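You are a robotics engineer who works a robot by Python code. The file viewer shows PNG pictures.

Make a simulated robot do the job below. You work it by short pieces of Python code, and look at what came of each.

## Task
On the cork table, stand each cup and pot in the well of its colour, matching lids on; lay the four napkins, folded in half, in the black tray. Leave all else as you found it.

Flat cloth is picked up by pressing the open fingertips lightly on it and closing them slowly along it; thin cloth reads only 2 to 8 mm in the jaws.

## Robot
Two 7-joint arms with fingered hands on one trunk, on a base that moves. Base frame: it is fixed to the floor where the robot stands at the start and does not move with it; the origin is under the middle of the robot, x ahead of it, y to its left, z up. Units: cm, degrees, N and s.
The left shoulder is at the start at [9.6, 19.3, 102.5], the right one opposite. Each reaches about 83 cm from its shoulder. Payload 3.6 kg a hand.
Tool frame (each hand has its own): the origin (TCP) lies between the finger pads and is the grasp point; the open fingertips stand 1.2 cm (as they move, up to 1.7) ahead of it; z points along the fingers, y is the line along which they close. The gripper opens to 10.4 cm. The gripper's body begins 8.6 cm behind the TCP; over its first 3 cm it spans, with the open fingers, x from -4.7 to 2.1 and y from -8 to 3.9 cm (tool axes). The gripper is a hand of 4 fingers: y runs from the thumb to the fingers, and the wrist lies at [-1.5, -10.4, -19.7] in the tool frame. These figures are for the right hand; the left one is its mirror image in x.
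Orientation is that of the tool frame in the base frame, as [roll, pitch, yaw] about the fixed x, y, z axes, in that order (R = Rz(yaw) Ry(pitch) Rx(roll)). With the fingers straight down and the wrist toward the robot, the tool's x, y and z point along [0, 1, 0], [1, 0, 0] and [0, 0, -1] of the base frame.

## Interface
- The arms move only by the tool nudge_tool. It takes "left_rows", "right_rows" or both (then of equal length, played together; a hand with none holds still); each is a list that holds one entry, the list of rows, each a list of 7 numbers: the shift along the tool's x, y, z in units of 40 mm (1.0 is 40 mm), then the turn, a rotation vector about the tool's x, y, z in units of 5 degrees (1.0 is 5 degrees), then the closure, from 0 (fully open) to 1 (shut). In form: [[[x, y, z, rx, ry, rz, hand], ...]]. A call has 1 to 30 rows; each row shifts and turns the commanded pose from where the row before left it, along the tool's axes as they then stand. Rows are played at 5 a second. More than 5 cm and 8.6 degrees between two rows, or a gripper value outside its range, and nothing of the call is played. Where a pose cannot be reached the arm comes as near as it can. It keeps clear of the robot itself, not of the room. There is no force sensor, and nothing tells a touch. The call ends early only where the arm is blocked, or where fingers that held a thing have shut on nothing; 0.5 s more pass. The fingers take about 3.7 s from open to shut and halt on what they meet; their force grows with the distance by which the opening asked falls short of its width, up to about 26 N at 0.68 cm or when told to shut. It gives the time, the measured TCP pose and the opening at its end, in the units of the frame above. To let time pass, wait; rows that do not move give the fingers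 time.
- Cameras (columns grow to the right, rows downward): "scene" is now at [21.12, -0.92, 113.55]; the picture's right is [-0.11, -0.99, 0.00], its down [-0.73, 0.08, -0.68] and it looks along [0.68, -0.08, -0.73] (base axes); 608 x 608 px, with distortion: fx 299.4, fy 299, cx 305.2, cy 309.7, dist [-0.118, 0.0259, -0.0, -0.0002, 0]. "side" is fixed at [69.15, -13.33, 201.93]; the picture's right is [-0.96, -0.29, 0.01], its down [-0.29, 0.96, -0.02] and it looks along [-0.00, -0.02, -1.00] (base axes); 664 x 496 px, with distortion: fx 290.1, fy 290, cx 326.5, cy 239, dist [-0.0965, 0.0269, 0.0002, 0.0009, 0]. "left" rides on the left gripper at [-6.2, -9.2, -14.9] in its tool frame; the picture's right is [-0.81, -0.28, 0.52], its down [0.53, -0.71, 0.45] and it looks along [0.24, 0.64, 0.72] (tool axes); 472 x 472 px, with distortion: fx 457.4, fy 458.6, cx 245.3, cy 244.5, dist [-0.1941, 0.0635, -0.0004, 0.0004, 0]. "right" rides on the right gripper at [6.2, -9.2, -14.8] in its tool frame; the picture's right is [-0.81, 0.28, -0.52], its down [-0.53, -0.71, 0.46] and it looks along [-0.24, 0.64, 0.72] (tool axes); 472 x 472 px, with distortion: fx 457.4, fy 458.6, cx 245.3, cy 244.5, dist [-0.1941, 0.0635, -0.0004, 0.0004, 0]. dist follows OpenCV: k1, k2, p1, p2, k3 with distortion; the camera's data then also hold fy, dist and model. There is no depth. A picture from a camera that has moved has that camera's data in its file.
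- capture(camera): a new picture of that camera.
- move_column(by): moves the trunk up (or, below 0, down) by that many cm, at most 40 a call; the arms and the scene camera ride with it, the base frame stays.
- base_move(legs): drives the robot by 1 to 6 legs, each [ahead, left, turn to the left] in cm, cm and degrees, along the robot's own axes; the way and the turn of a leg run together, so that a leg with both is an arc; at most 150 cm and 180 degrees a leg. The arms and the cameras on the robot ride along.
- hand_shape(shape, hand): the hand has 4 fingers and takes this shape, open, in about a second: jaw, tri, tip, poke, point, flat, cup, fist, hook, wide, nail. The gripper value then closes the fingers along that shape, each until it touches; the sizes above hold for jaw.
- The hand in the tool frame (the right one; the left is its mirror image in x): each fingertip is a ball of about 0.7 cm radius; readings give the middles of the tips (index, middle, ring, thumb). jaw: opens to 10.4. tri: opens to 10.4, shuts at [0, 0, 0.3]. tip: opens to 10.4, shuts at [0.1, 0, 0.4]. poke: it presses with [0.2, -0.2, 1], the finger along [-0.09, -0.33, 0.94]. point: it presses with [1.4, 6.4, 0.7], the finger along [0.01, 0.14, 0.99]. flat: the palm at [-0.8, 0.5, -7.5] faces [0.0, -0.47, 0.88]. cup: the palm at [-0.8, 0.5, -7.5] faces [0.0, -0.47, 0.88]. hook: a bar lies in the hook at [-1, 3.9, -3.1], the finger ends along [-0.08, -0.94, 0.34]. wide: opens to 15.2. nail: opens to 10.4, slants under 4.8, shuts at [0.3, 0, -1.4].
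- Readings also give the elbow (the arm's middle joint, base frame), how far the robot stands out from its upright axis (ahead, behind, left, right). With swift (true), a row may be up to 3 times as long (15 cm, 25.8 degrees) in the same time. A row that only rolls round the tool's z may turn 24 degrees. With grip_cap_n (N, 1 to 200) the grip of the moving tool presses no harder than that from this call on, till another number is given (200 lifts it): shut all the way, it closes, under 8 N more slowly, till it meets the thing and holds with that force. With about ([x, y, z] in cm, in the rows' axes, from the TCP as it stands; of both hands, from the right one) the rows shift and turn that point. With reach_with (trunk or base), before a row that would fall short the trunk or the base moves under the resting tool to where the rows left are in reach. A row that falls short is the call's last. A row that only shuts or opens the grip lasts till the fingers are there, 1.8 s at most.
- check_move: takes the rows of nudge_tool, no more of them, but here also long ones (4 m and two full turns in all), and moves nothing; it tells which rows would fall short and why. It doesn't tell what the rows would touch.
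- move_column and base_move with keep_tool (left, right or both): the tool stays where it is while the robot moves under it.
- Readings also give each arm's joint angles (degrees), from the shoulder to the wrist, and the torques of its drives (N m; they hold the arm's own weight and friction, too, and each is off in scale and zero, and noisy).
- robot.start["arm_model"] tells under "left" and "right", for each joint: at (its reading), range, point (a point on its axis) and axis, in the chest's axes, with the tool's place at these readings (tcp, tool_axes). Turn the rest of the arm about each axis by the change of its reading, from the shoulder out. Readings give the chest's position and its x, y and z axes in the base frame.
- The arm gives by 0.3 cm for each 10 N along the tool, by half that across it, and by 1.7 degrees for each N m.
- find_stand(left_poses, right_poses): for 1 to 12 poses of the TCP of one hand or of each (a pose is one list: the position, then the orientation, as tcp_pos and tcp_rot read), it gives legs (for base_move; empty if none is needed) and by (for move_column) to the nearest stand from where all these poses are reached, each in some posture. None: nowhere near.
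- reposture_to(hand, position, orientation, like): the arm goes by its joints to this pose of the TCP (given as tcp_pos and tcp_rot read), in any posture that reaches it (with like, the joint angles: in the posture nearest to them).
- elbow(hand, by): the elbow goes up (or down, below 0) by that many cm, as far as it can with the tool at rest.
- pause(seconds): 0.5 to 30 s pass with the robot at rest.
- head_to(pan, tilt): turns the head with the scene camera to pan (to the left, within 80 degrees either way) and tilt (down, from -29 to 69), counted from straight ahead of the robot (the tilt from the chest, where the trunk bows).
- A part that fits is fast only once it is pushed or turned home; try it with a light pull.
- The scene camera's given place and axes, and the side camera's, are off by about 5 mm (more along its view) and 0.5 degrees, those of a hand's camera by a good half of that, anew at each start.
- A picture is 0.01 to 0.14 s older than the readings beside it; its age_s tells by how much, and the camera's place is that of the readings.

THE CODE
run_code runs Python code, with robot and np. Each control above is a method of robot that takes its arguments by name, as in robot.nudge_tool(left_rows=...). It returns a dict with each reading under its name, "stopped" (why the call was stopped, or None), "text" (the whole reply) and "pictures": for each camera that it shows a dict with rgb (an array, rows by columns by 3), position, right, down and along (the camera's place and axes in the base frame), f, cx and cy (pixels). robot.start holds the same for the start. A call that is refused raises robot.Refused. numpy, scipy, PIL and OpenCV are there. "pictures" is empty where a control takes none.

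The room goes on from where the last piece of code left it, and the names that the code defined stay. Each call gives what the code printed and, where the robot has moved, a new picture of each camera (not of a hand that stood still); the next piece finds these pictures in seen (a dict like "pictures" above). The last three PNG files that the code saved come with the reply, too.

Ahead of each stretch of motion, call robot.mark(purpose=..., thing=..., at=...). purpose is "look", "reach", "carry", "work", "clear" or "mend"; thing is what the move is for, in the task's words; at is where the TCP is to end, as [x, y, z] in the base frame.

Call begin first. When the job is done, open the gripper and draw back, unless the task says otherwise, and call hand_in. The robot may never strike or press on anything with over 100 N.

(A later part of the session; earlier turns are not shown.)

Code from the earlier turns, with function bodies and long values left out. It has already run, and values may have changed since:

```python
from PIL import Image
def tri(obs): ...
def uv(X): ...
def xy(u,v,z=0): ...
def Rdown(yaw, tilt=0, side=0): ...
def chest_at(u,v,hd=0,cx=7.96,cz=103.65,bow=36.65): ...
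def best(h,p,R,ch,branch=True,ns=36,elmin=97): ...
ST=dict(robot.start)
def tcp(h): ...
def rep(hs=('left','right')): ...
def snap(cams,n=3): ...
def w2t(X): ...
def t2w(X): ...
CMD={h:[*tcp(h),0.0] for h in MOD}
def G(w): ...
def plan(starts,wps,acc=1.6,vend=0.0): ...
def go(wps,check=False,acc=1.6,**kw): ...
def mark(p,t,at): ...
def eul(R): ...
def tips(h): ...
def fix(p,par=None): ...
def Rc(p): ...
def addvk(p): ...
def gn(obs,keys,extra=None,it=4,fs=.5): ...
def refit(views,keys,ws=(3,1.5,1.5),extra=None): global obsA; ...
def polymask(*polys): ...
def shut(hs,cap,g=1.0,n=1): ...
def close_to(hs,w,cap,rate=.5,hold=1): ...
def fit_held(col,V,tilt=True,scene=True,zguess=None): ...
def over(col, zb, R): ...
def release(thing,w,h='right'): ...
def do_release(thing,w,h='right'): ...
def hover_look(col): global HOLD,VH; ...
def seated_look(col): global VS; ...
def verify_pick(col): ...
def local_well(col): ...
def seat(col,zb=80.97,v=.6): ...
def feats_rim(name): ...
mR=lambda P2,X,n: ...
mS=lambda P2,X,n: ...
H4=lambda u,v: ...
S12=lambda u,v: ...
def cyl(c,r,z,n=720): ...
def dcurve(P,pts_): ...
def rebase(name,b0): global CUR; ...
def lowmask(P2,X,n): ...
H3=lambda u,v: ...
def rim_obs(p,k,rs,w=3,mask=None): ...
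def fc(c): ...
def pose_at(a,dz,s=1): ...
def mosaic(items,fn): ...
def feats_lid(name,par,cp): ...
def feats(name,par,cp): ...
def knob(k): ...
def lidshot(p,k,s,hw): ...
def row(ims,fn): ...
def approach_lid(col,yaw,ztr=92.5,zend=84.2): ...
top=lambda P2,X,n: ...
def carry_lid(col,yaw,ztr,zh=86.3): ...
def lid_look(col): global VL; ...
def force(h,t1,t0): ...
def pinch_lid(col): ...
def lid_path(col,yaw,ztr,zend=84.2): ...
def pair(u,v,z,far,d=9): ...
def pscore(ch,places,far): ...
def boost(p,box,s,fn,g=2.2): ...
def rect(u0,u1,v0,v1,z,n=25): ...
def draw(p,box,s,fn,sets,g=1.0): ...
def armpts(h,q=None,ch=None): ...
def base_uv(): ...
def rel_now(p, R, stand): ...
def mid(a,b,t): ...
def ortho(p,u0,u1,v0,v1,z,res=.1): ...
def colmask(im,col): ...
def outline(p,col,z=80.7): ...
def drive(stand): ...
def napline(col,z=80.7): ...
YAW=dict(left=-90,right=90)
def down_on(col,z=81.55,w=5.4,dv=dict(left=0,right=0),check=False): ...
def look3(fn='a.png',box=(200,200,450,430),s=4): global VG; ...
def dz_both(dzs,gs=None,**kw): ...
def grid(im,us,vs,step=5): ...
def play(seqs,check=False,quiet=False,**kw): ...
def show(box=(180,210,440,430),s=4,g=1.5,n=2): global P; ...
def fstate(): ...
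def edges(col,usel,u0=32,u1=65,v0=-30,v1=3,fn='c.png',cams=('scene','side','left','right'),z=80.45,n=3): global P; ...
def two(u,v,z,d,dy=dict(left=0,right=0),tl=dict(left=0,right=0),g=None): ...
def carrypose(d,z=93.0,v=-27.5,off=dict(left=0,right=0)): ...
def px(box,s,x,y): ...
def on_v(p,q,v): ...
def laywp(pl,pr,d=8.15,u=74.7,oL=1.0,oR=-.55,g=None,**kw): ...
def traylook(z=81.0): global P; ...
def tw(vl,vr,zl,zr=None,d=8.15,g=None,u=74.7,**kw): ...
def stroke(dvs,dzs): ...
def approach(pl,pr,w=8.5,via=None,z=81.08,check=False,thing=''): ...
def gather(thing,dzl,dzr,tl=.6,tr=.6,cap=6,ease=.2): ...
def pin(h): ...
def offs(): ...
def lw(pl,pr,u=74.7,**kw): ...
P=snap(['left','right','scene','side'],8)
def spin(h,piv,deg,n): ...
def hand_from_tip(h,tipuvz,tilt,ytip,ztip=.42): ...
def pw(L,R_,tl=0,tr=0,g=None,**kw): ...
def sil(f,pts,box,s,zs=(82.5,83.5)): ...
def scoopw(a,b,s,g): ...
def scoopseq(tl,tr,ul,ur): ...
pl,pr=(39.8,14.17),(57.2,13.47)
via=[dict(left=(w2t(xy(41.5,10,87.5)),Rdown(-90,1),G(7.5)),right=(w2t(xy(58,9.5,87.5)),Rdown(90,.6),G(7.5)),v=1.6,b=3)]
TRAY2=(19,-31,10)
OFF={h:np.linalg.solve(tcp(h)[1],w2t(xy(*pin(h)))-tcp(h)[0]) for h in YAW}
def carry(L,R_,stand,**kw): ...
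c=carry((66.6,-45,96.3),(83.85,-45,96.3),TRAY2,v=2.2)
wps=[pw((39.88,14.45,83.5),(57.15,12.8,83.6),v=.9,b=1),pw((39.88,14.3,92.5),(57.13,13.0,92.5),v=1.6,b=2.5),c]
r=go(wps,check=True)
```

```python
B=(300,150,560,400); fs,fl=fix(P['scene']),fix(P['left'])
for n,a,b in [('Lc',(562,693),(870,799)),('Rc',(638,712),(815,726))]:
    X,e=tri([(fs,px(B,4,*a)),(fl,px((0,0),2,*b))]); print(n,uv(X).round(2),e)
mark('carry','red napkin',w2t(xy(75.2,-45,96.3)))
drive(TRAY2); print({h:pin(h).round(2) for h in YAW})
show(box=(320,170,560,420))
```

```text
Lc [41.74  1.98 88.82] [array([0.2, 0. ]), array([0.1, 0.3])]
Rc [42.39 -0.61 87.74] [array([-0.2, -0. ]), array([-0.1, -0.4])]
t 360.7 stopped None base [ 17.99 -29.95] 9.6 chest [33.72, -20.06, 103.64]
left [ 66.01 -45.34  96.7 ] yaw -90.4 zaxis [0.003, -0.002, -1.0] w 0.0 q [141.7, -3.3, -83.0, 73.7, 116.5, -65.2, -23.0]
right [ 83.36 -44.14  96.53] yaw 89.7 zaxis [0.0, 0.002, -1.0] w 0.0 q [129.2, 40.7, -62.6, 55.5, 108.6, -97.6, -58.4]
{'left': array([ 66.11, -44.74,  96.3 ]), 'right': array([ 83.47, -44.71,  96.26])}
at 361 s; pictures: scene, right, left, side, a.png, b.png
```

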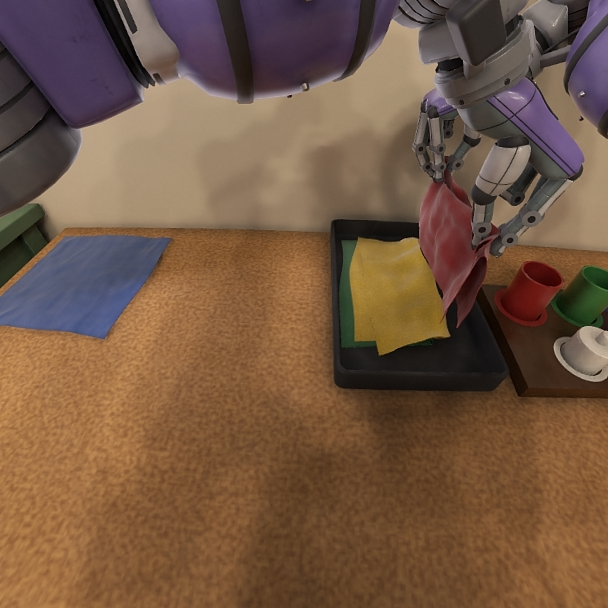

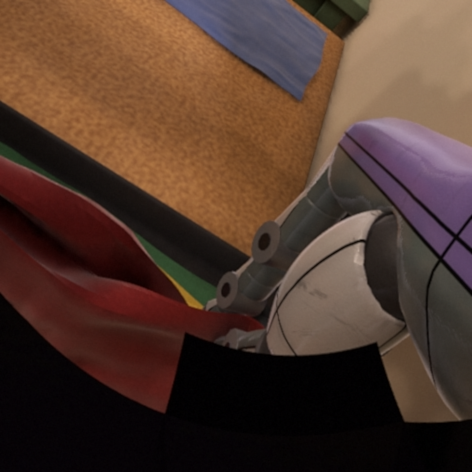

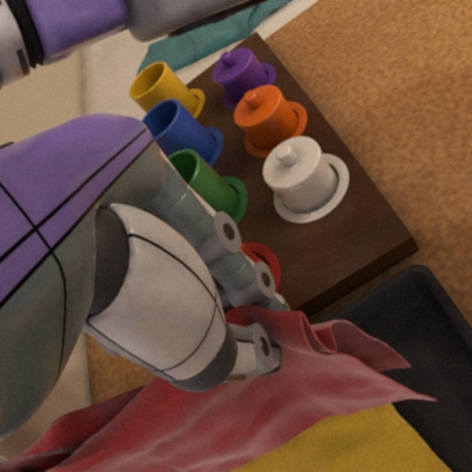

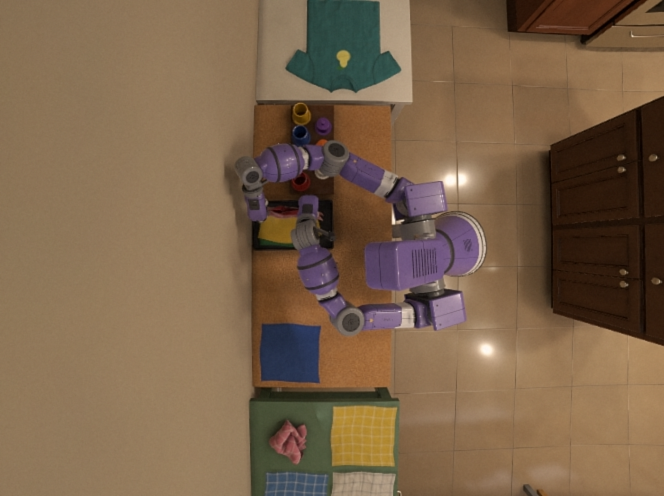

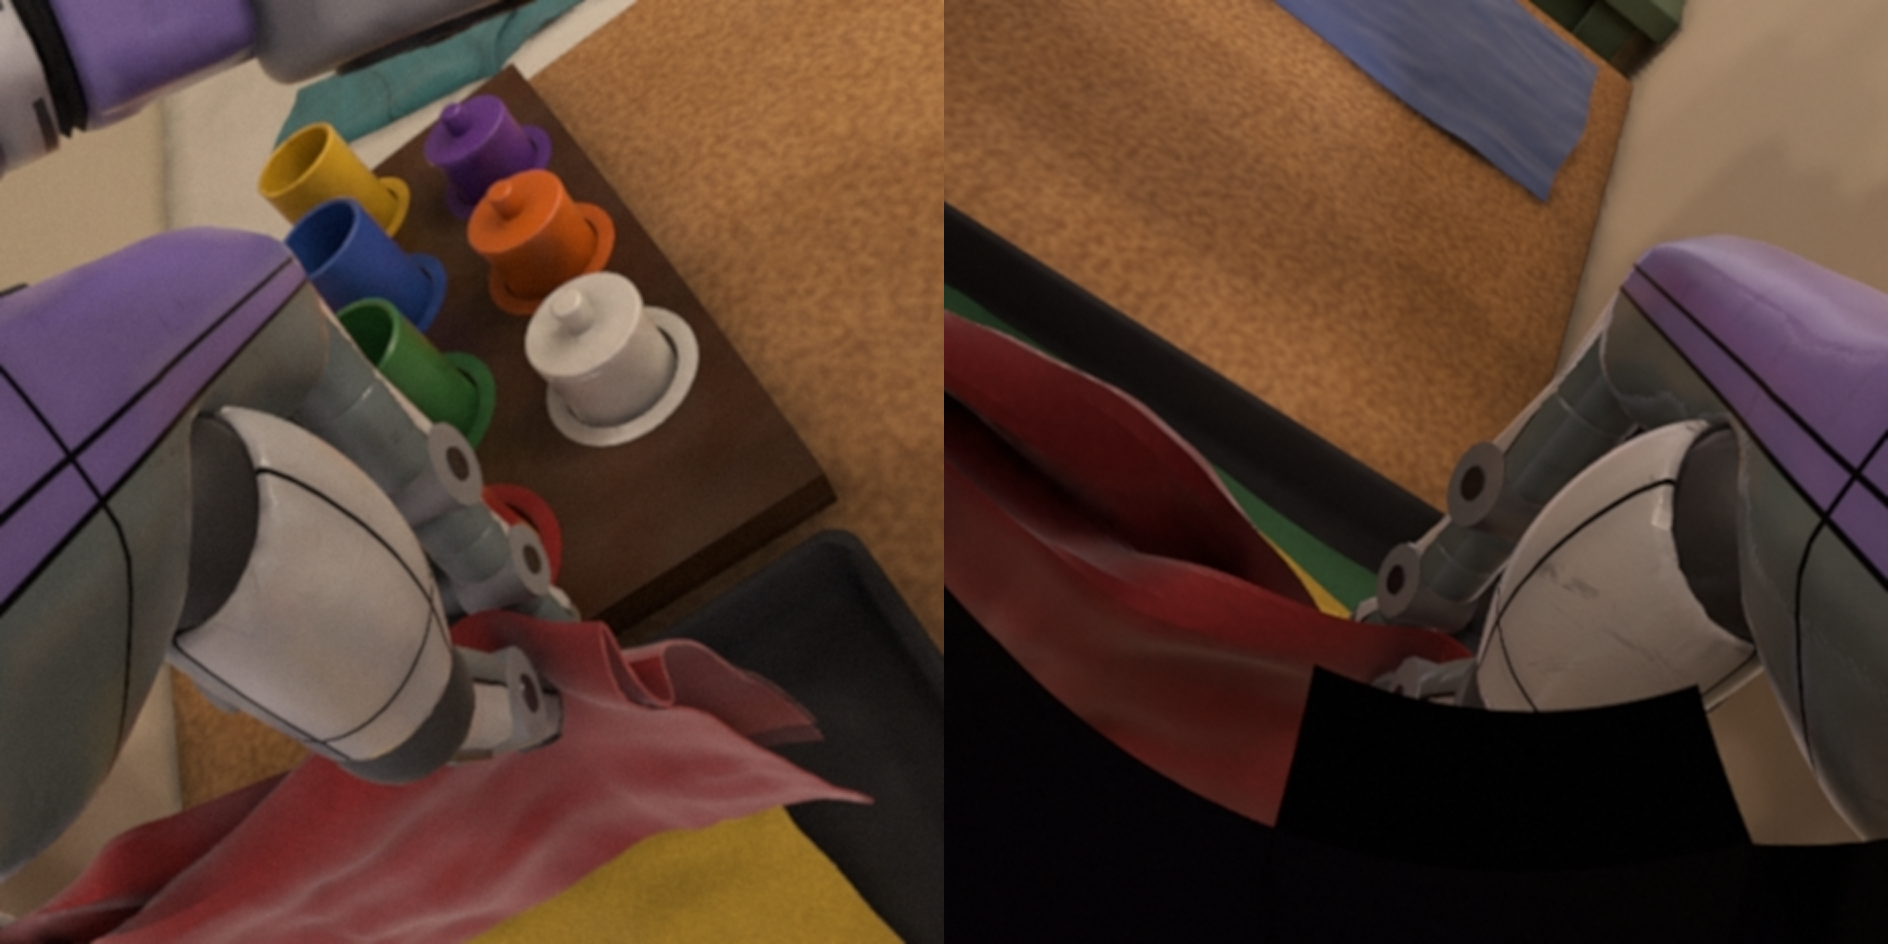

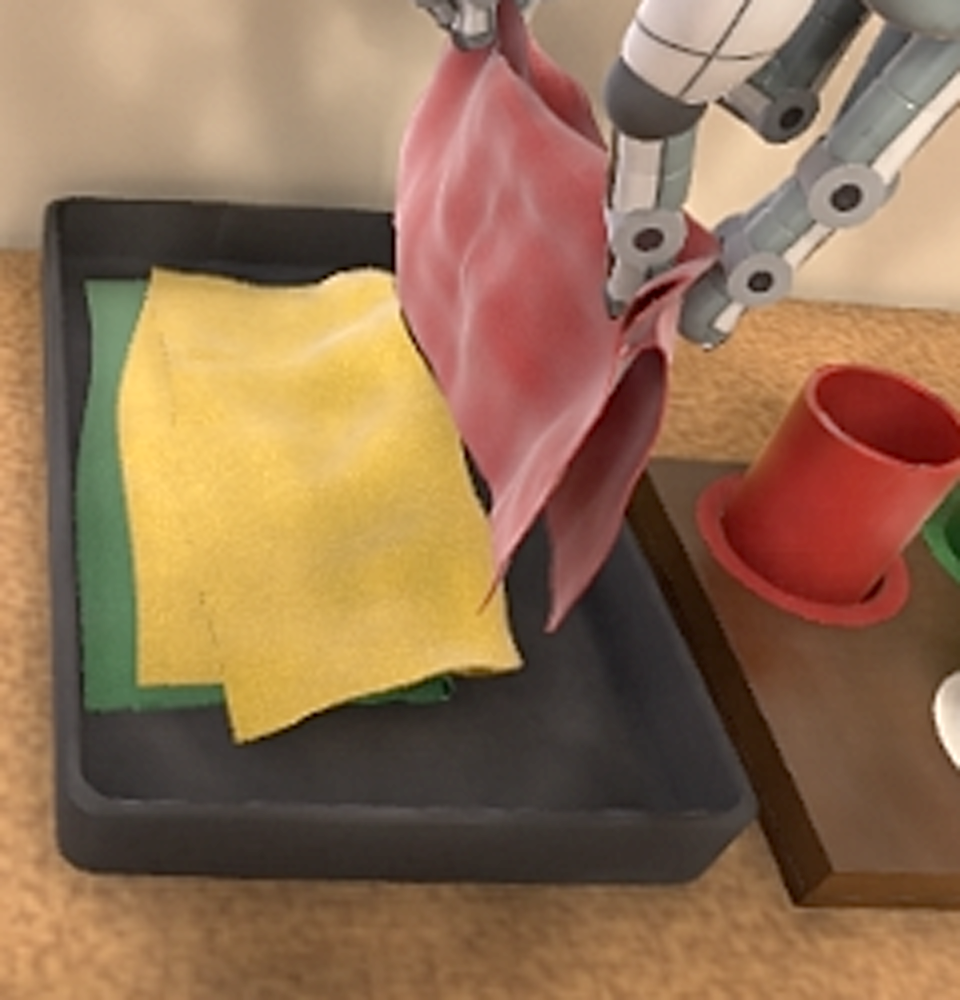

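```python
P=snap(['scene','side','left'],4)
ims=[]
for c,z in (('scene',84),('side',84),('side',89)):
    im,us,vs=ortho(P[c],56,93,-56,-27,z,.05); ims.append(grid((255*np.clip(im/255*1.9,0,1)**.8).astype(np.uint8),us,vs))
Image.fromarray(np.hstack(ims)).save('c.png')
fs,fl=fix(P['scene']),fix(P['left']); B=(320,170,560,420)
def curve_match(fa,ptsa,fb,polyb):
    pb=np.vstack([np.linspace(polyb[i],polyb[i+1],40) for i in range(len(polyb)-1)])
    for a in ptsa:
        rs=[tri([(fa,a),(fb,b)]) for b in pb]; i=int(np.argmin([np.abs(np.array(r[1])).sum() for r in rs])); print(uv(rs[i][0]).round(1),rs[i][1])
curve_match(fl,[px((0,0),2,*q) for q in [(872,799),(780,806),(660,832),(580,878),(480,938)]],fs,[px(B,4,*q) for q in [(483,610),(494,520),(470,450),(440,385),(400,300),(397,200),(403,140)]])
for h,u in (('left',66.6),('right',83.9)):
    print(h,[(round(float(b[0])),b[1].round()) for b in [best(h,xy(u,v,z),Rdown(YAW[h],t*(1 if h=='left' else -1)),chest_at(*base_uv())) for v,z,t in ((-48.5,93,15),(-48.5,92,25),(-38,85,20))]])
```

```text
[ 61.8 -41.3  89.2] [array([-0., -0.]), array([-0., -0.])]
[ 64.3 -42.9  86.2] [array([0.1, 1. ]), array([0.5, 0.1])]
[ 67.4 -43.6  87.2] [array([0., 0.]), array([0., 0.])]
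[ 69.9 -43.3  87.8] [array([0. , 0.1]), array([0., 0.])]
[ 73.4 -43.   87.8] [array([ 0. , -0.2]), array([-0.1, -0. ])]
left [(22, array([135.,  -1., -88.,  77., 120., -46., -30.])), (27, array([133.,   4., -93.,  83., 132., -33., -41.])), (42, array([119.,  19., -85.,  93., 116., -44., -40.]))]
right [(24, array([ 144.,   40., -100.,   52.,  120.,  -91.,  -67.])), (24, array([ 146.,   37., -106.,   54.,  116.,  -91.,  -64.])), (32, array([133.,  31., -93.,  58., 108., -83., -54.]))]
at 361 s; pictures: c.png
```

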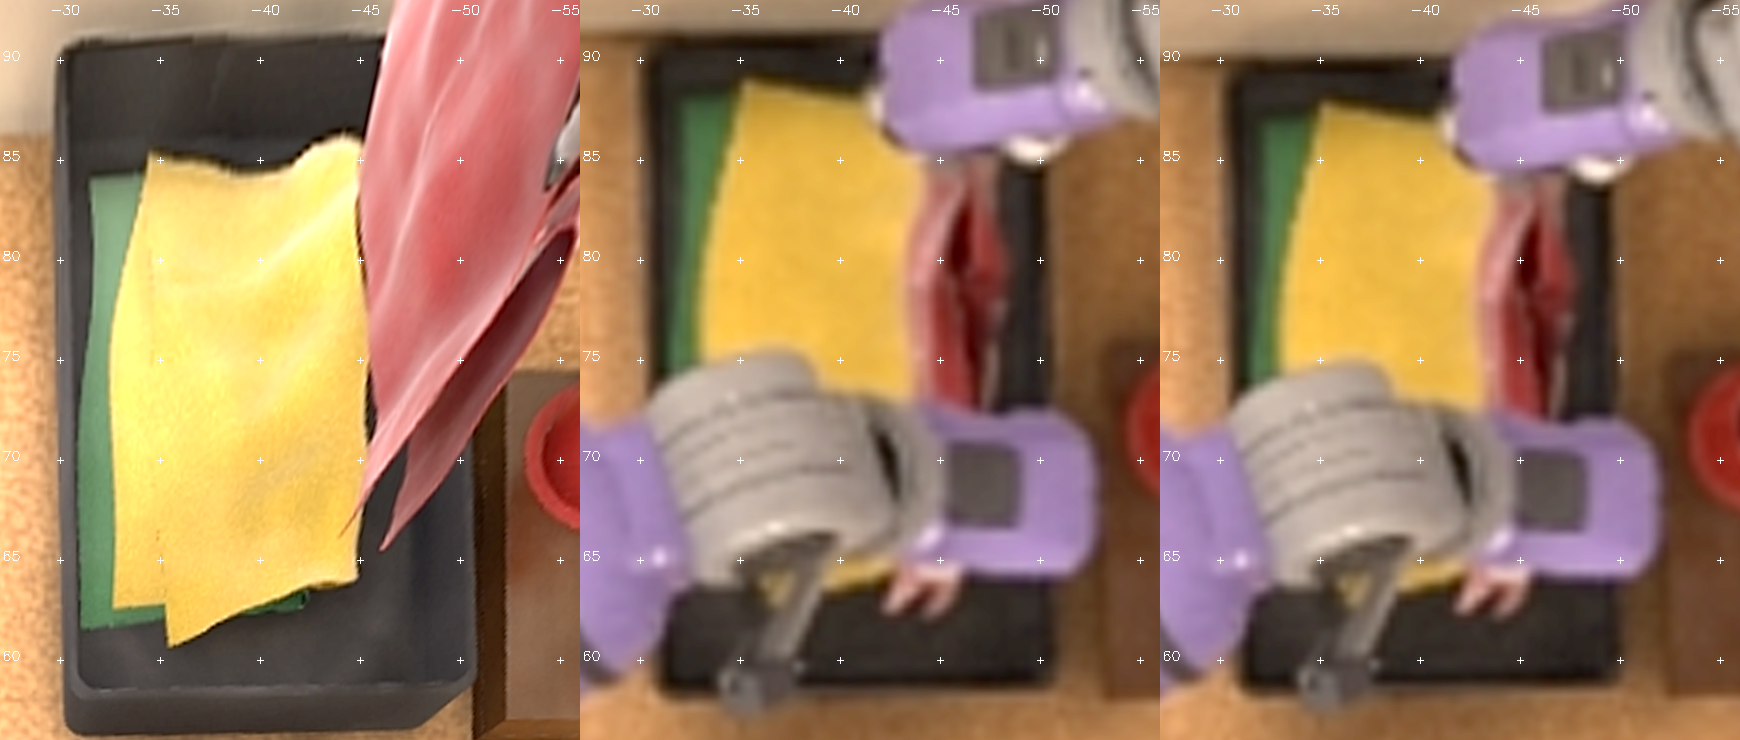

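```python
OFF={h:np.linalg.solve(CMD[h][1],w2t(xy(*pin(h)))-CMD[h][0]) for h in YAW}
def rw(v,z,t,ul=66.9,ur=84.15,dv=0,dz=0,**kw): return pw((ul,v,z),(ur,v+dv,z+dz),tl=t,tr=-t*.8,**kw)
wps=[rw(-47.6,93.2,10,v=1.4,b=1.) if False else None]
def rw(pv,z,t,ul=66.9,ur=84.15,dv=0,dz=0,**kw): return pw((ul,pv,z),(ur,pv+dv,z+dz),tl=t,tr=-t*.8,**kw)
wps=[rw(-47.6,93.2,10,v=1.4,b=1.),rw(-46.6,91.4,10,dz=.3,v=.9,b=.9),rw(-42.6,90.9,10,dz=.3,v=1.,b=1.),rw(-40.8,89.4,11,dz=.3,v=1.,b=.8),rw(-39.1,87.3,13,dz=.2,v=1.,b=.8),rw(-37.9,85.4,16,dz=.1,v=.9,b=.4),rw(-37.5,84.6,18,v=.7)]
r=go(wps,check=True)
if 'every row is in reach' in r['text']:
    mark('carry','red napkin',(wps[-1]['left'][0]+wps[-1]['right'][0])/2)
    go(wps,grip_cap_n=6); rep(['left','right']); print({h:pin(h).round(2) for h in YAW})
    traylook(82.5)
```

```text
20 rows; every row is in reach
left fingertips at the last pose, as now bent (base frame): [[74.3, -17.1, 84.8], [76.0, -16.6, 84.7], [76.7, -13.6, 91.2], [74.8, -15.6, 84.4]]
right fingertips at the last pose, as now bent (base frame): [[90.3, -11.0, 84.4], [92.0, -10.3, 84.4], [93.2, -8.6, 91.2], [91.6, -11.8, 84.7]]
left rows 20 err [ 0.02  0.02 -0.04] [-0.  -0.2  0.1]
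right rows 20 err [ 0.01 -0.02  0.01] [ 0.1 -0.2  0. ]
t 365.8 stopped None base [ 17.99 -29.97] 9.6 chest [33.73, -20.06, 103.65]
left [ 66.83 -37.93  85.11] yaw -89.9 zaxis [0.004, -0.311, -0.951] w 0.0 q [120.4, 19.5, -85.3, 94.0, 114.3, -44.8, -37.7]
right [ 84.05 -36.9   84.72] yaw 90.0 zaxis [0.003, -0.249, -0.969] w 0.0 q [122.2, 31.6, -72.0, 60.6, 96.6, -87.6, -51.7]
{'left': array([ 66.92, -37.48,  84.56]), 'right': array([ 84.16, -37.52,  84.61])}
at 366 s; pictures: scene, right, left, side, a.png, b.png
```

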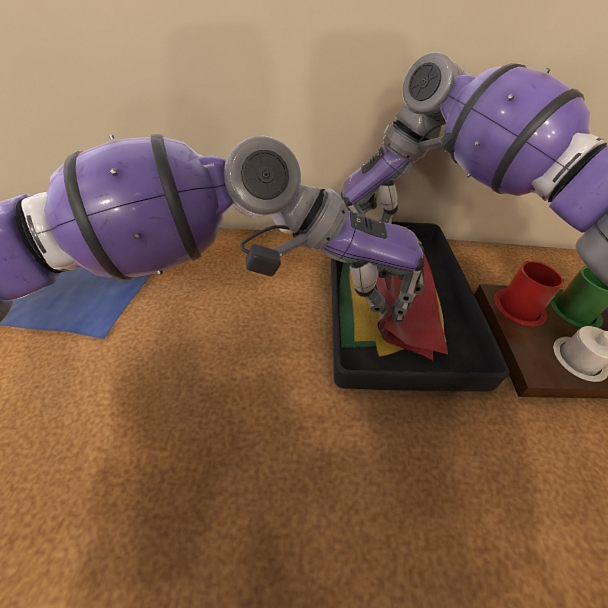

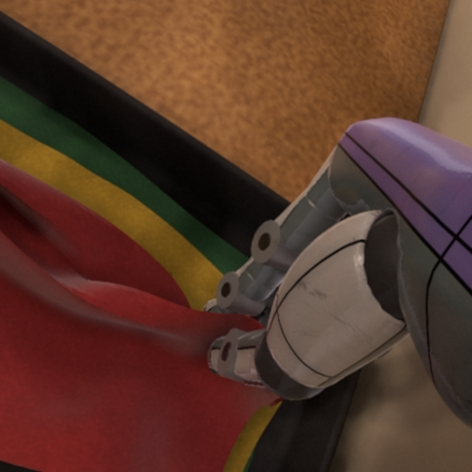

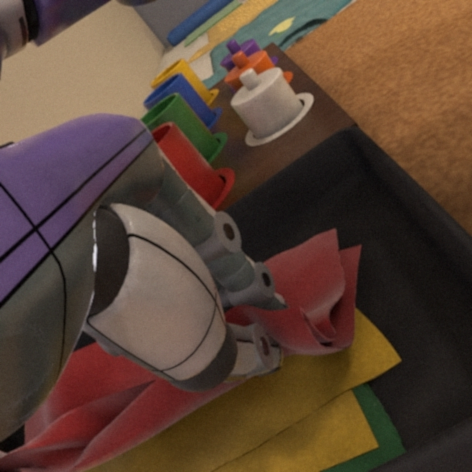

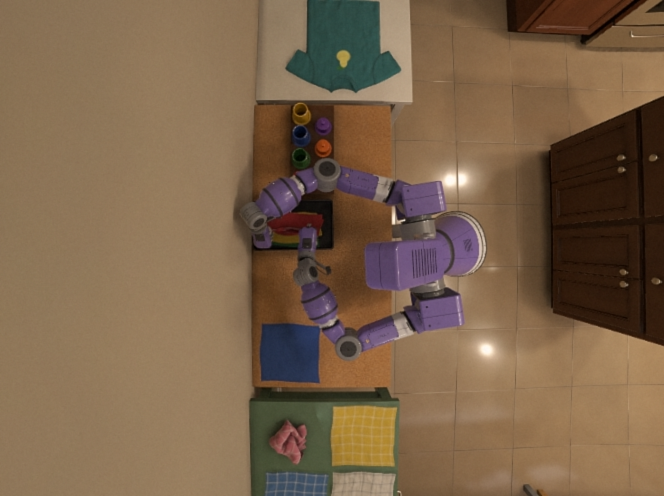

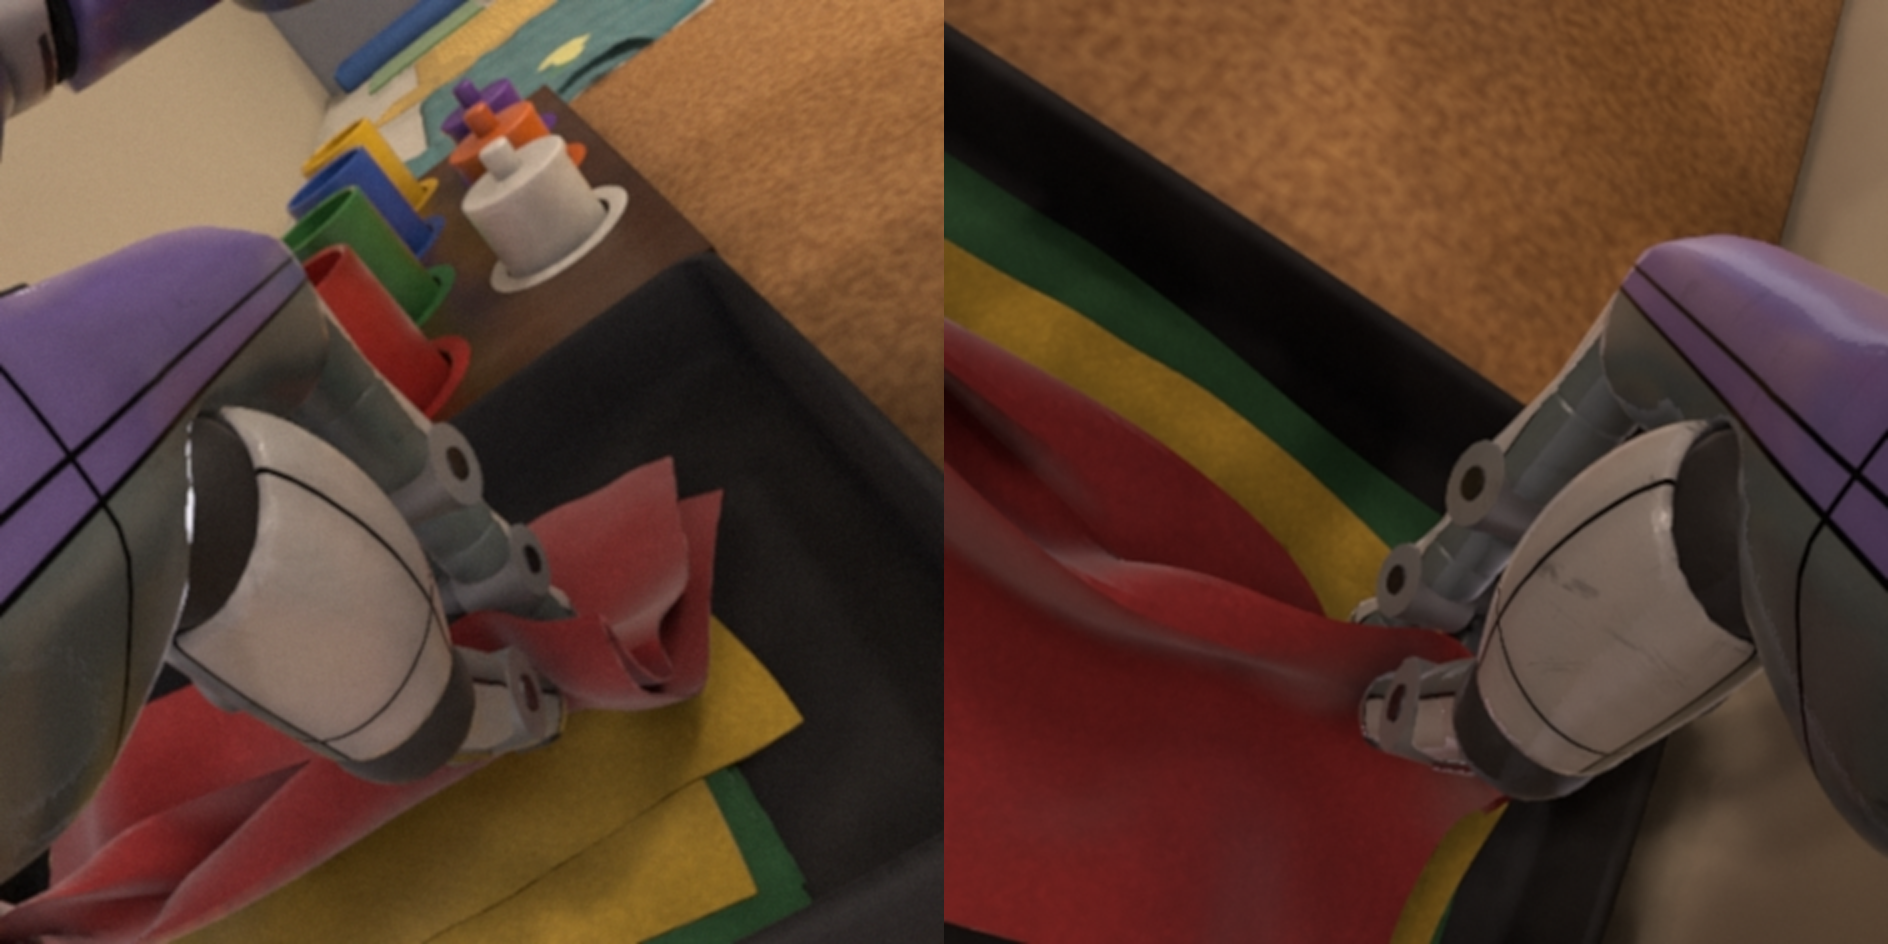

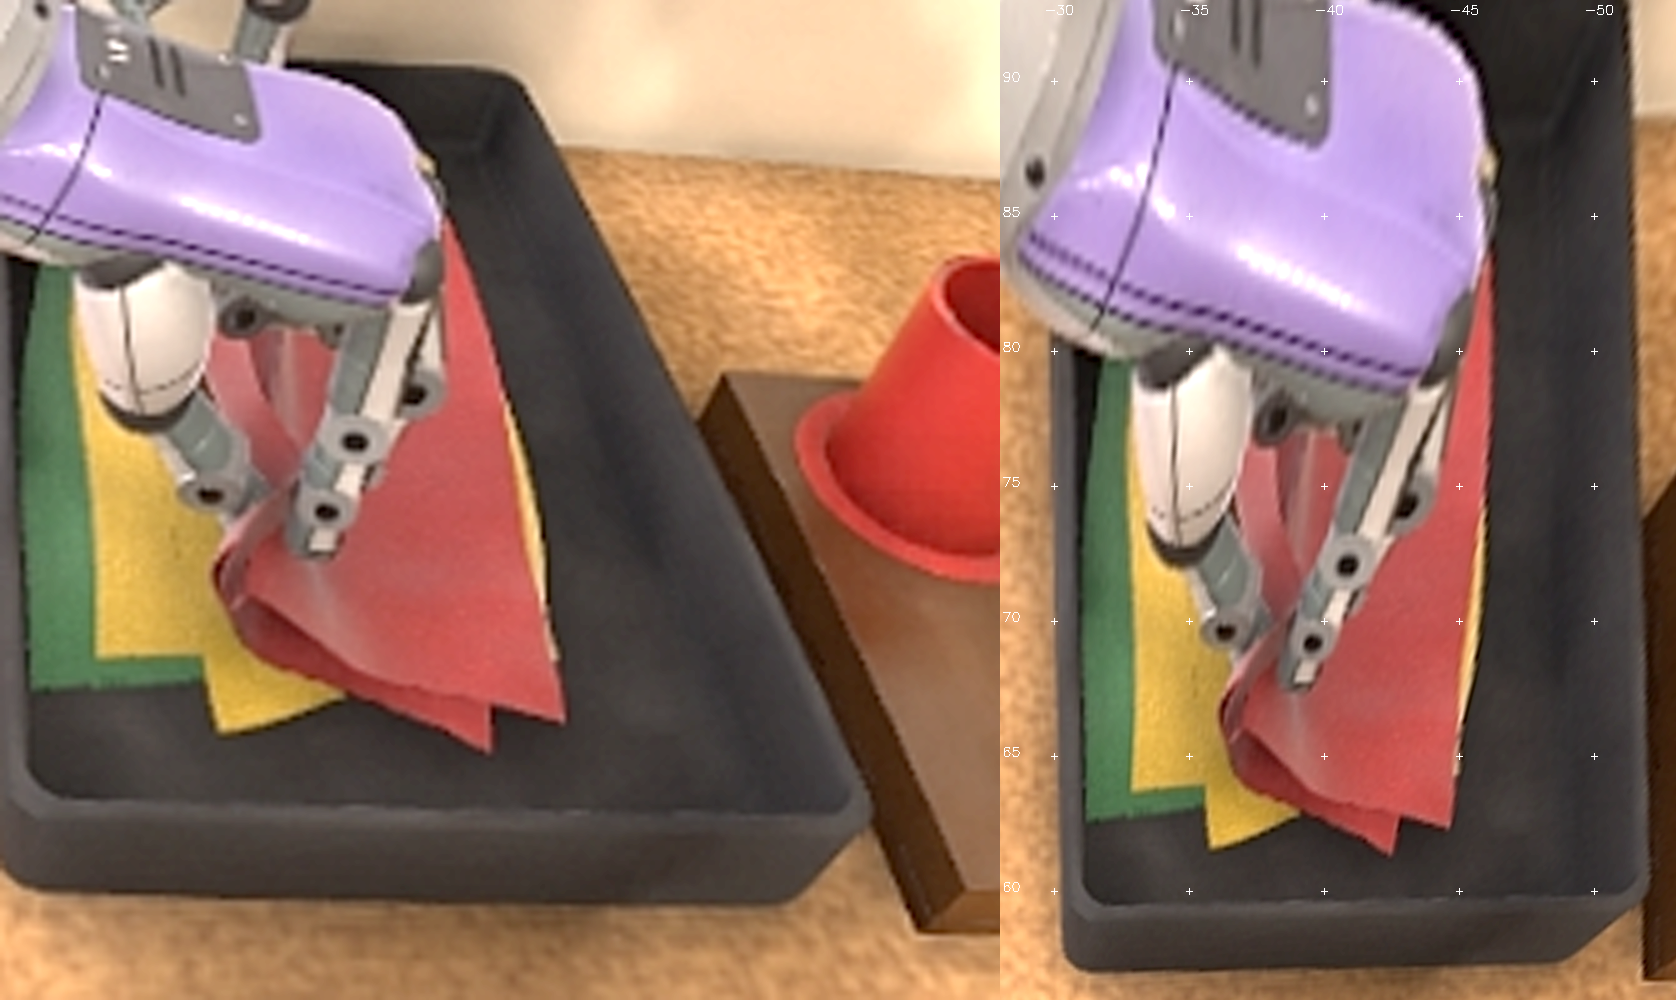

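```python
S=plan({h:tuple(CMD[h]) for h in YAW},[pw((66.9,-36.2,84.5),(84.1,-37.2,84.5),tl=18,tr=-14,v=.5)],vend=.3)
rel=[((-36.15,84.5),(-37.15,84.5)),((-36.1,84.5),(-37.1,84.5)),((-36.0,84.55),(-37.0,84.55)),((-35.8,84.6),(-36.8,84.6)),((-35.4,84.8),(-36.4,84.8)),((-34.8,85.1),(-35.7,85.1)),((-34.1,85.5),(-34.9,85.5)),((-33.4,86.1),(-34.1,86.1)),((-32.8,87.0),(-33.4,87.0)),((-32.2,88.3),(-32.7,88.3)),((-31.4,89.7),(-31.8,89.7)),((-30.8,90.6),(-31.0,90.6))]
for i,(a,b) in enumerate(rel):
    k=min(1,1-(i-3)/8); q=pw((66.9,*a),(84.1,*b),tl=18*k,tr=-14*k,g=G(2.4))
    for h in YAW: S[h].append(q[h])
r=play(S,check=True)
if 'every row is in reach' in r['text']:
    mark('clear','red napkin',(S['left'][-1][0]+S['right'][-1][0])/2)
    play(S); rep(['left','right'])
    traylook(82.8)
```

```text
15 rows; every row is in reach
left fingertips at the last pose, as now bent (base frame): [[72.4, -10.7, 90.6], [74.0, -10.2, 90.5], [75.4, -9.3, 97.5], [72.8, -9.2, 90.6]]
right fingertips at the last pose, as now bent (base frame): [[88.4, -4.8, 90.6], [90.0, -4.0, 90.6], [91.7, -4.0, 97.4], [89.7, -5.6, 90.6]]
left rows 15 err [-0.01  0.03  0.05] [-0.3 -0.2  0.1]
right rows 15 err [-0.07  0.02 -0.02] [-0.2  0.   0.1]
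t 371.5 stopped None base [ 17.99 -29.97] 9.6 chest [33.72, -20.06, 103.65]
left [ 66.8  -31.37  91.05] yaw -89.9 zaxis [0.002, -0.005, -1.0] w 2.59 q [135.4, 20.6, -86.5, 92.7, 116.2, -63.1, -30.2]
right [ 83.93 -30.41  90.85] yaw 90.1 zaxis [-0.002, -0.003, -1.0] w 2.46 q [123.4, 27.6, -64.0, 57.7, 102.8, -85.6, -49.8]
at 371 s; pictures: scene, right, left, side, a.png, b.png
```

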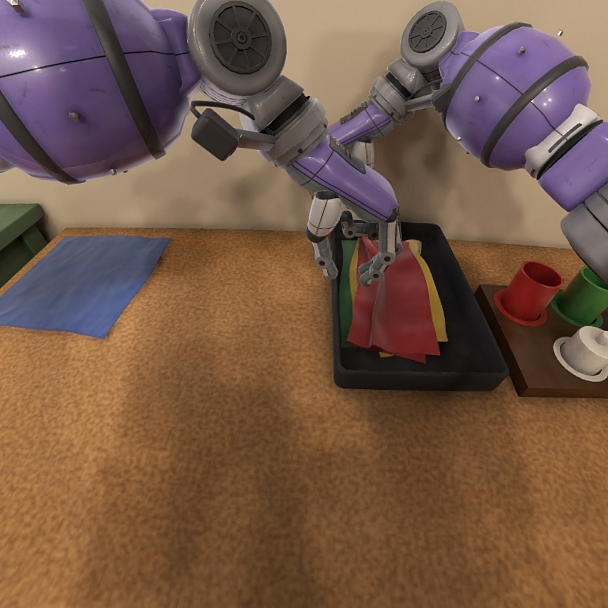

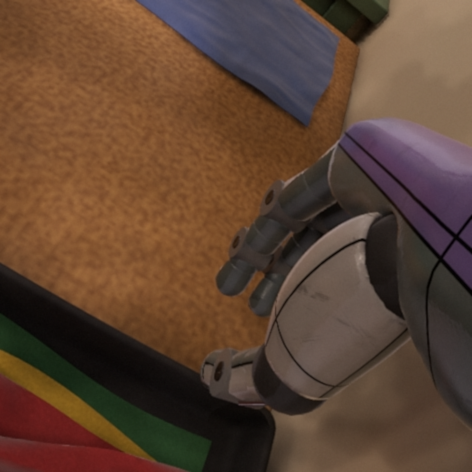

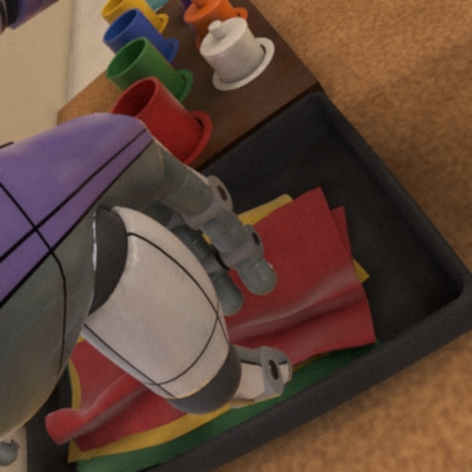

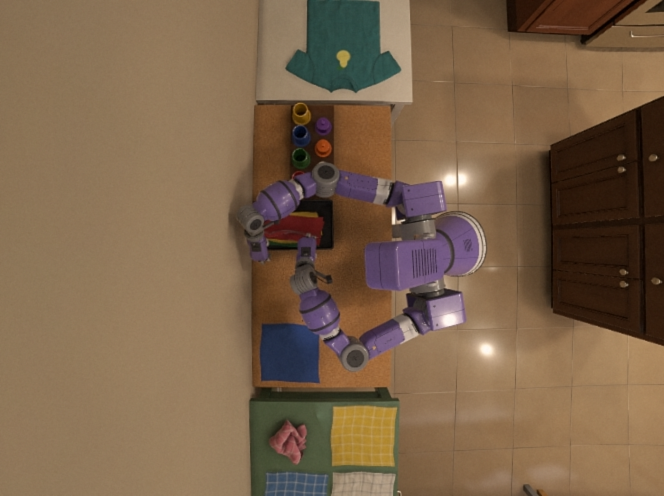

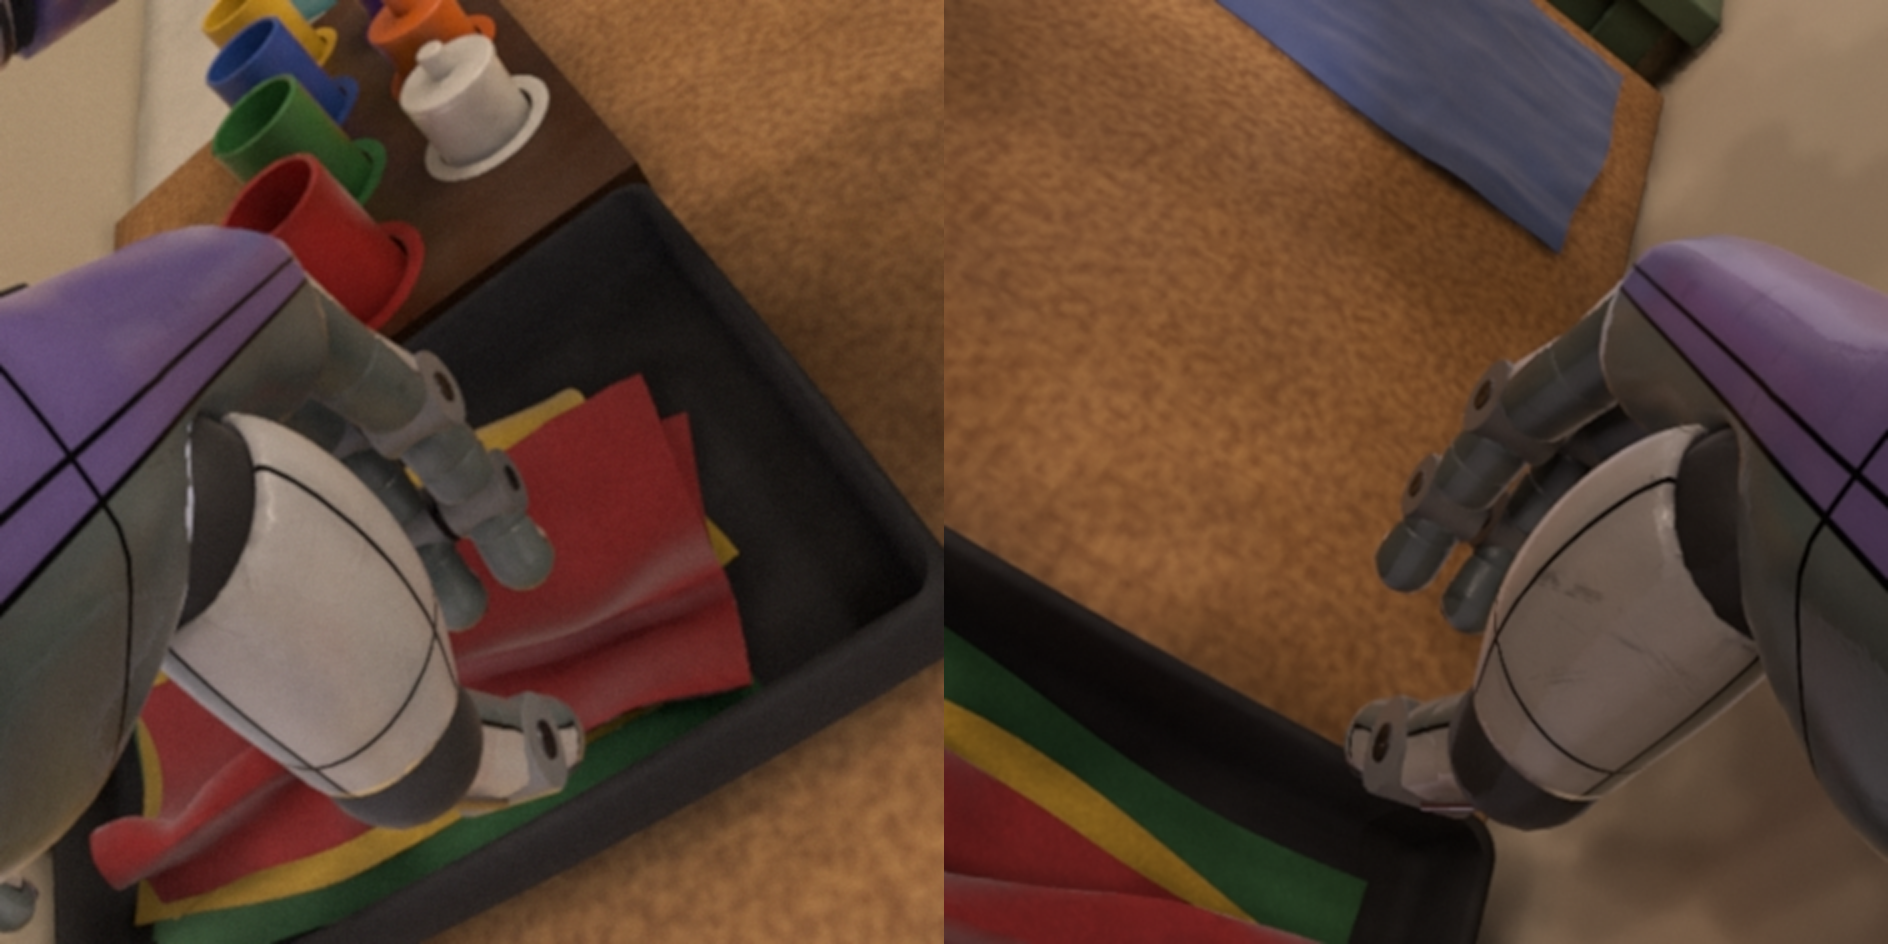

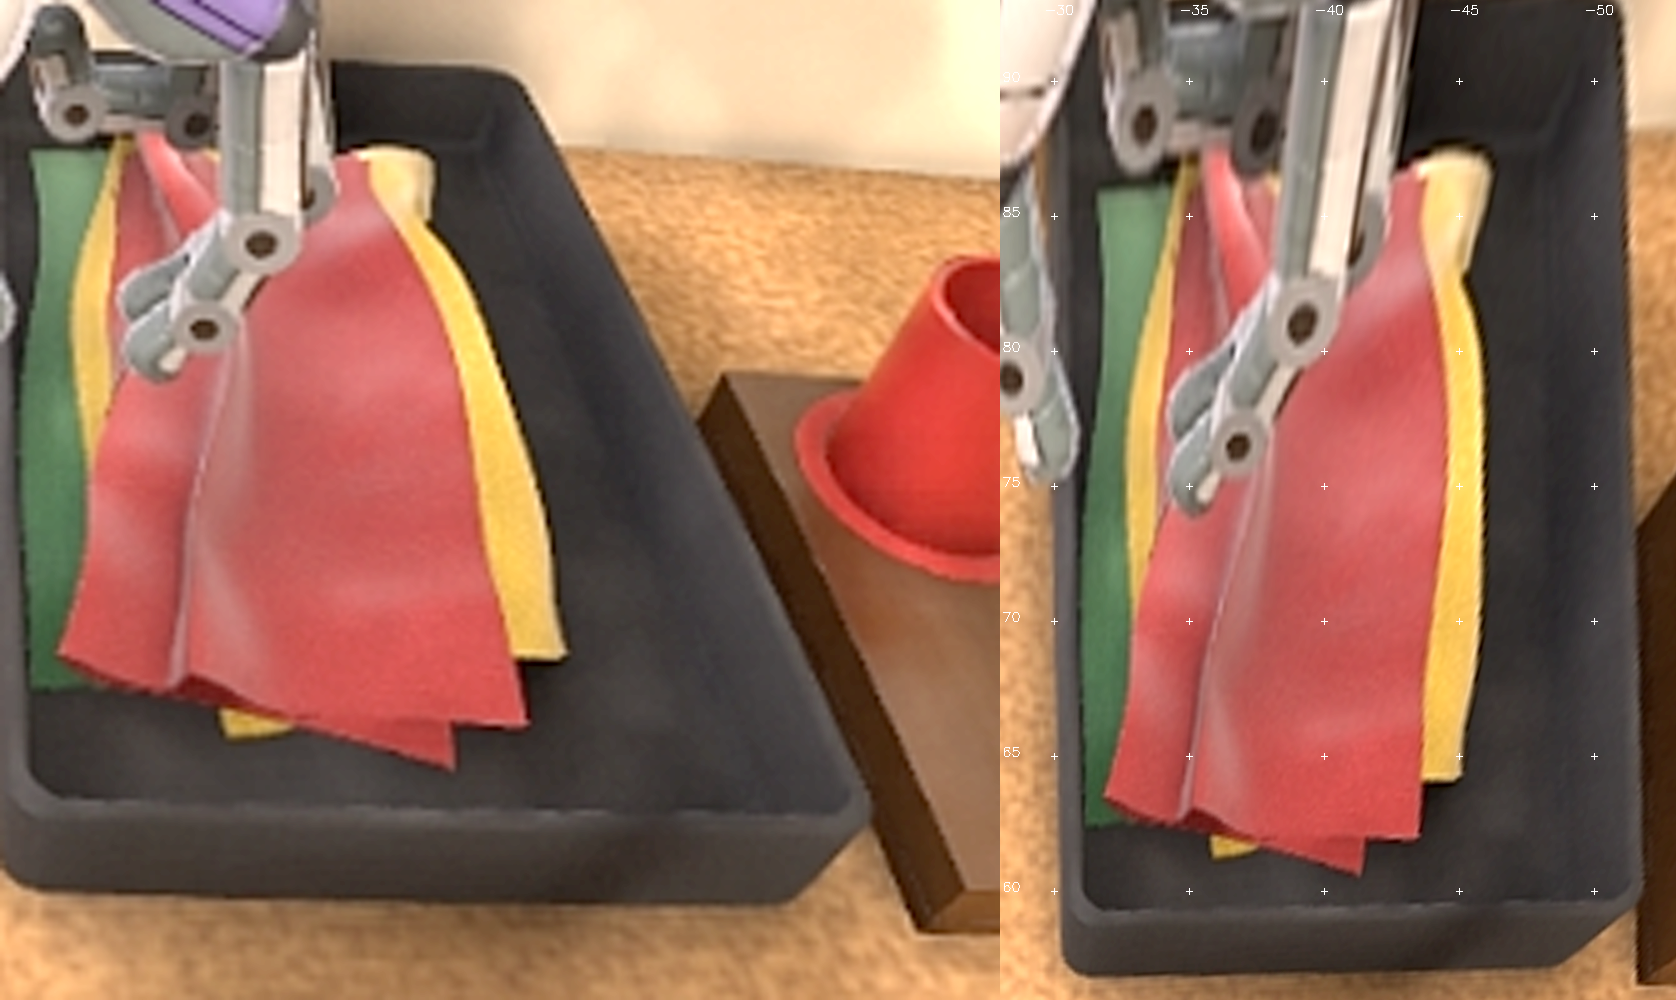

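```python
P=snap(['scene','side','left','right'],5)
boost(P['left'],(0,150,472,472),4,'a.png',1.7); boost(P['scene'],(335,225,455,370),8,'b.png',1.8)
im,us,vs=ortho(P['side'],56,93,-53,-27,84,.04); Image.fromarray(grid((255*np.clip(im/255*1.7,0,1)**.9).astype(np.uint8),us,vs)).save('c.png')
```

```text
at 371 s; pictures: a.png, b.png, c.png
```

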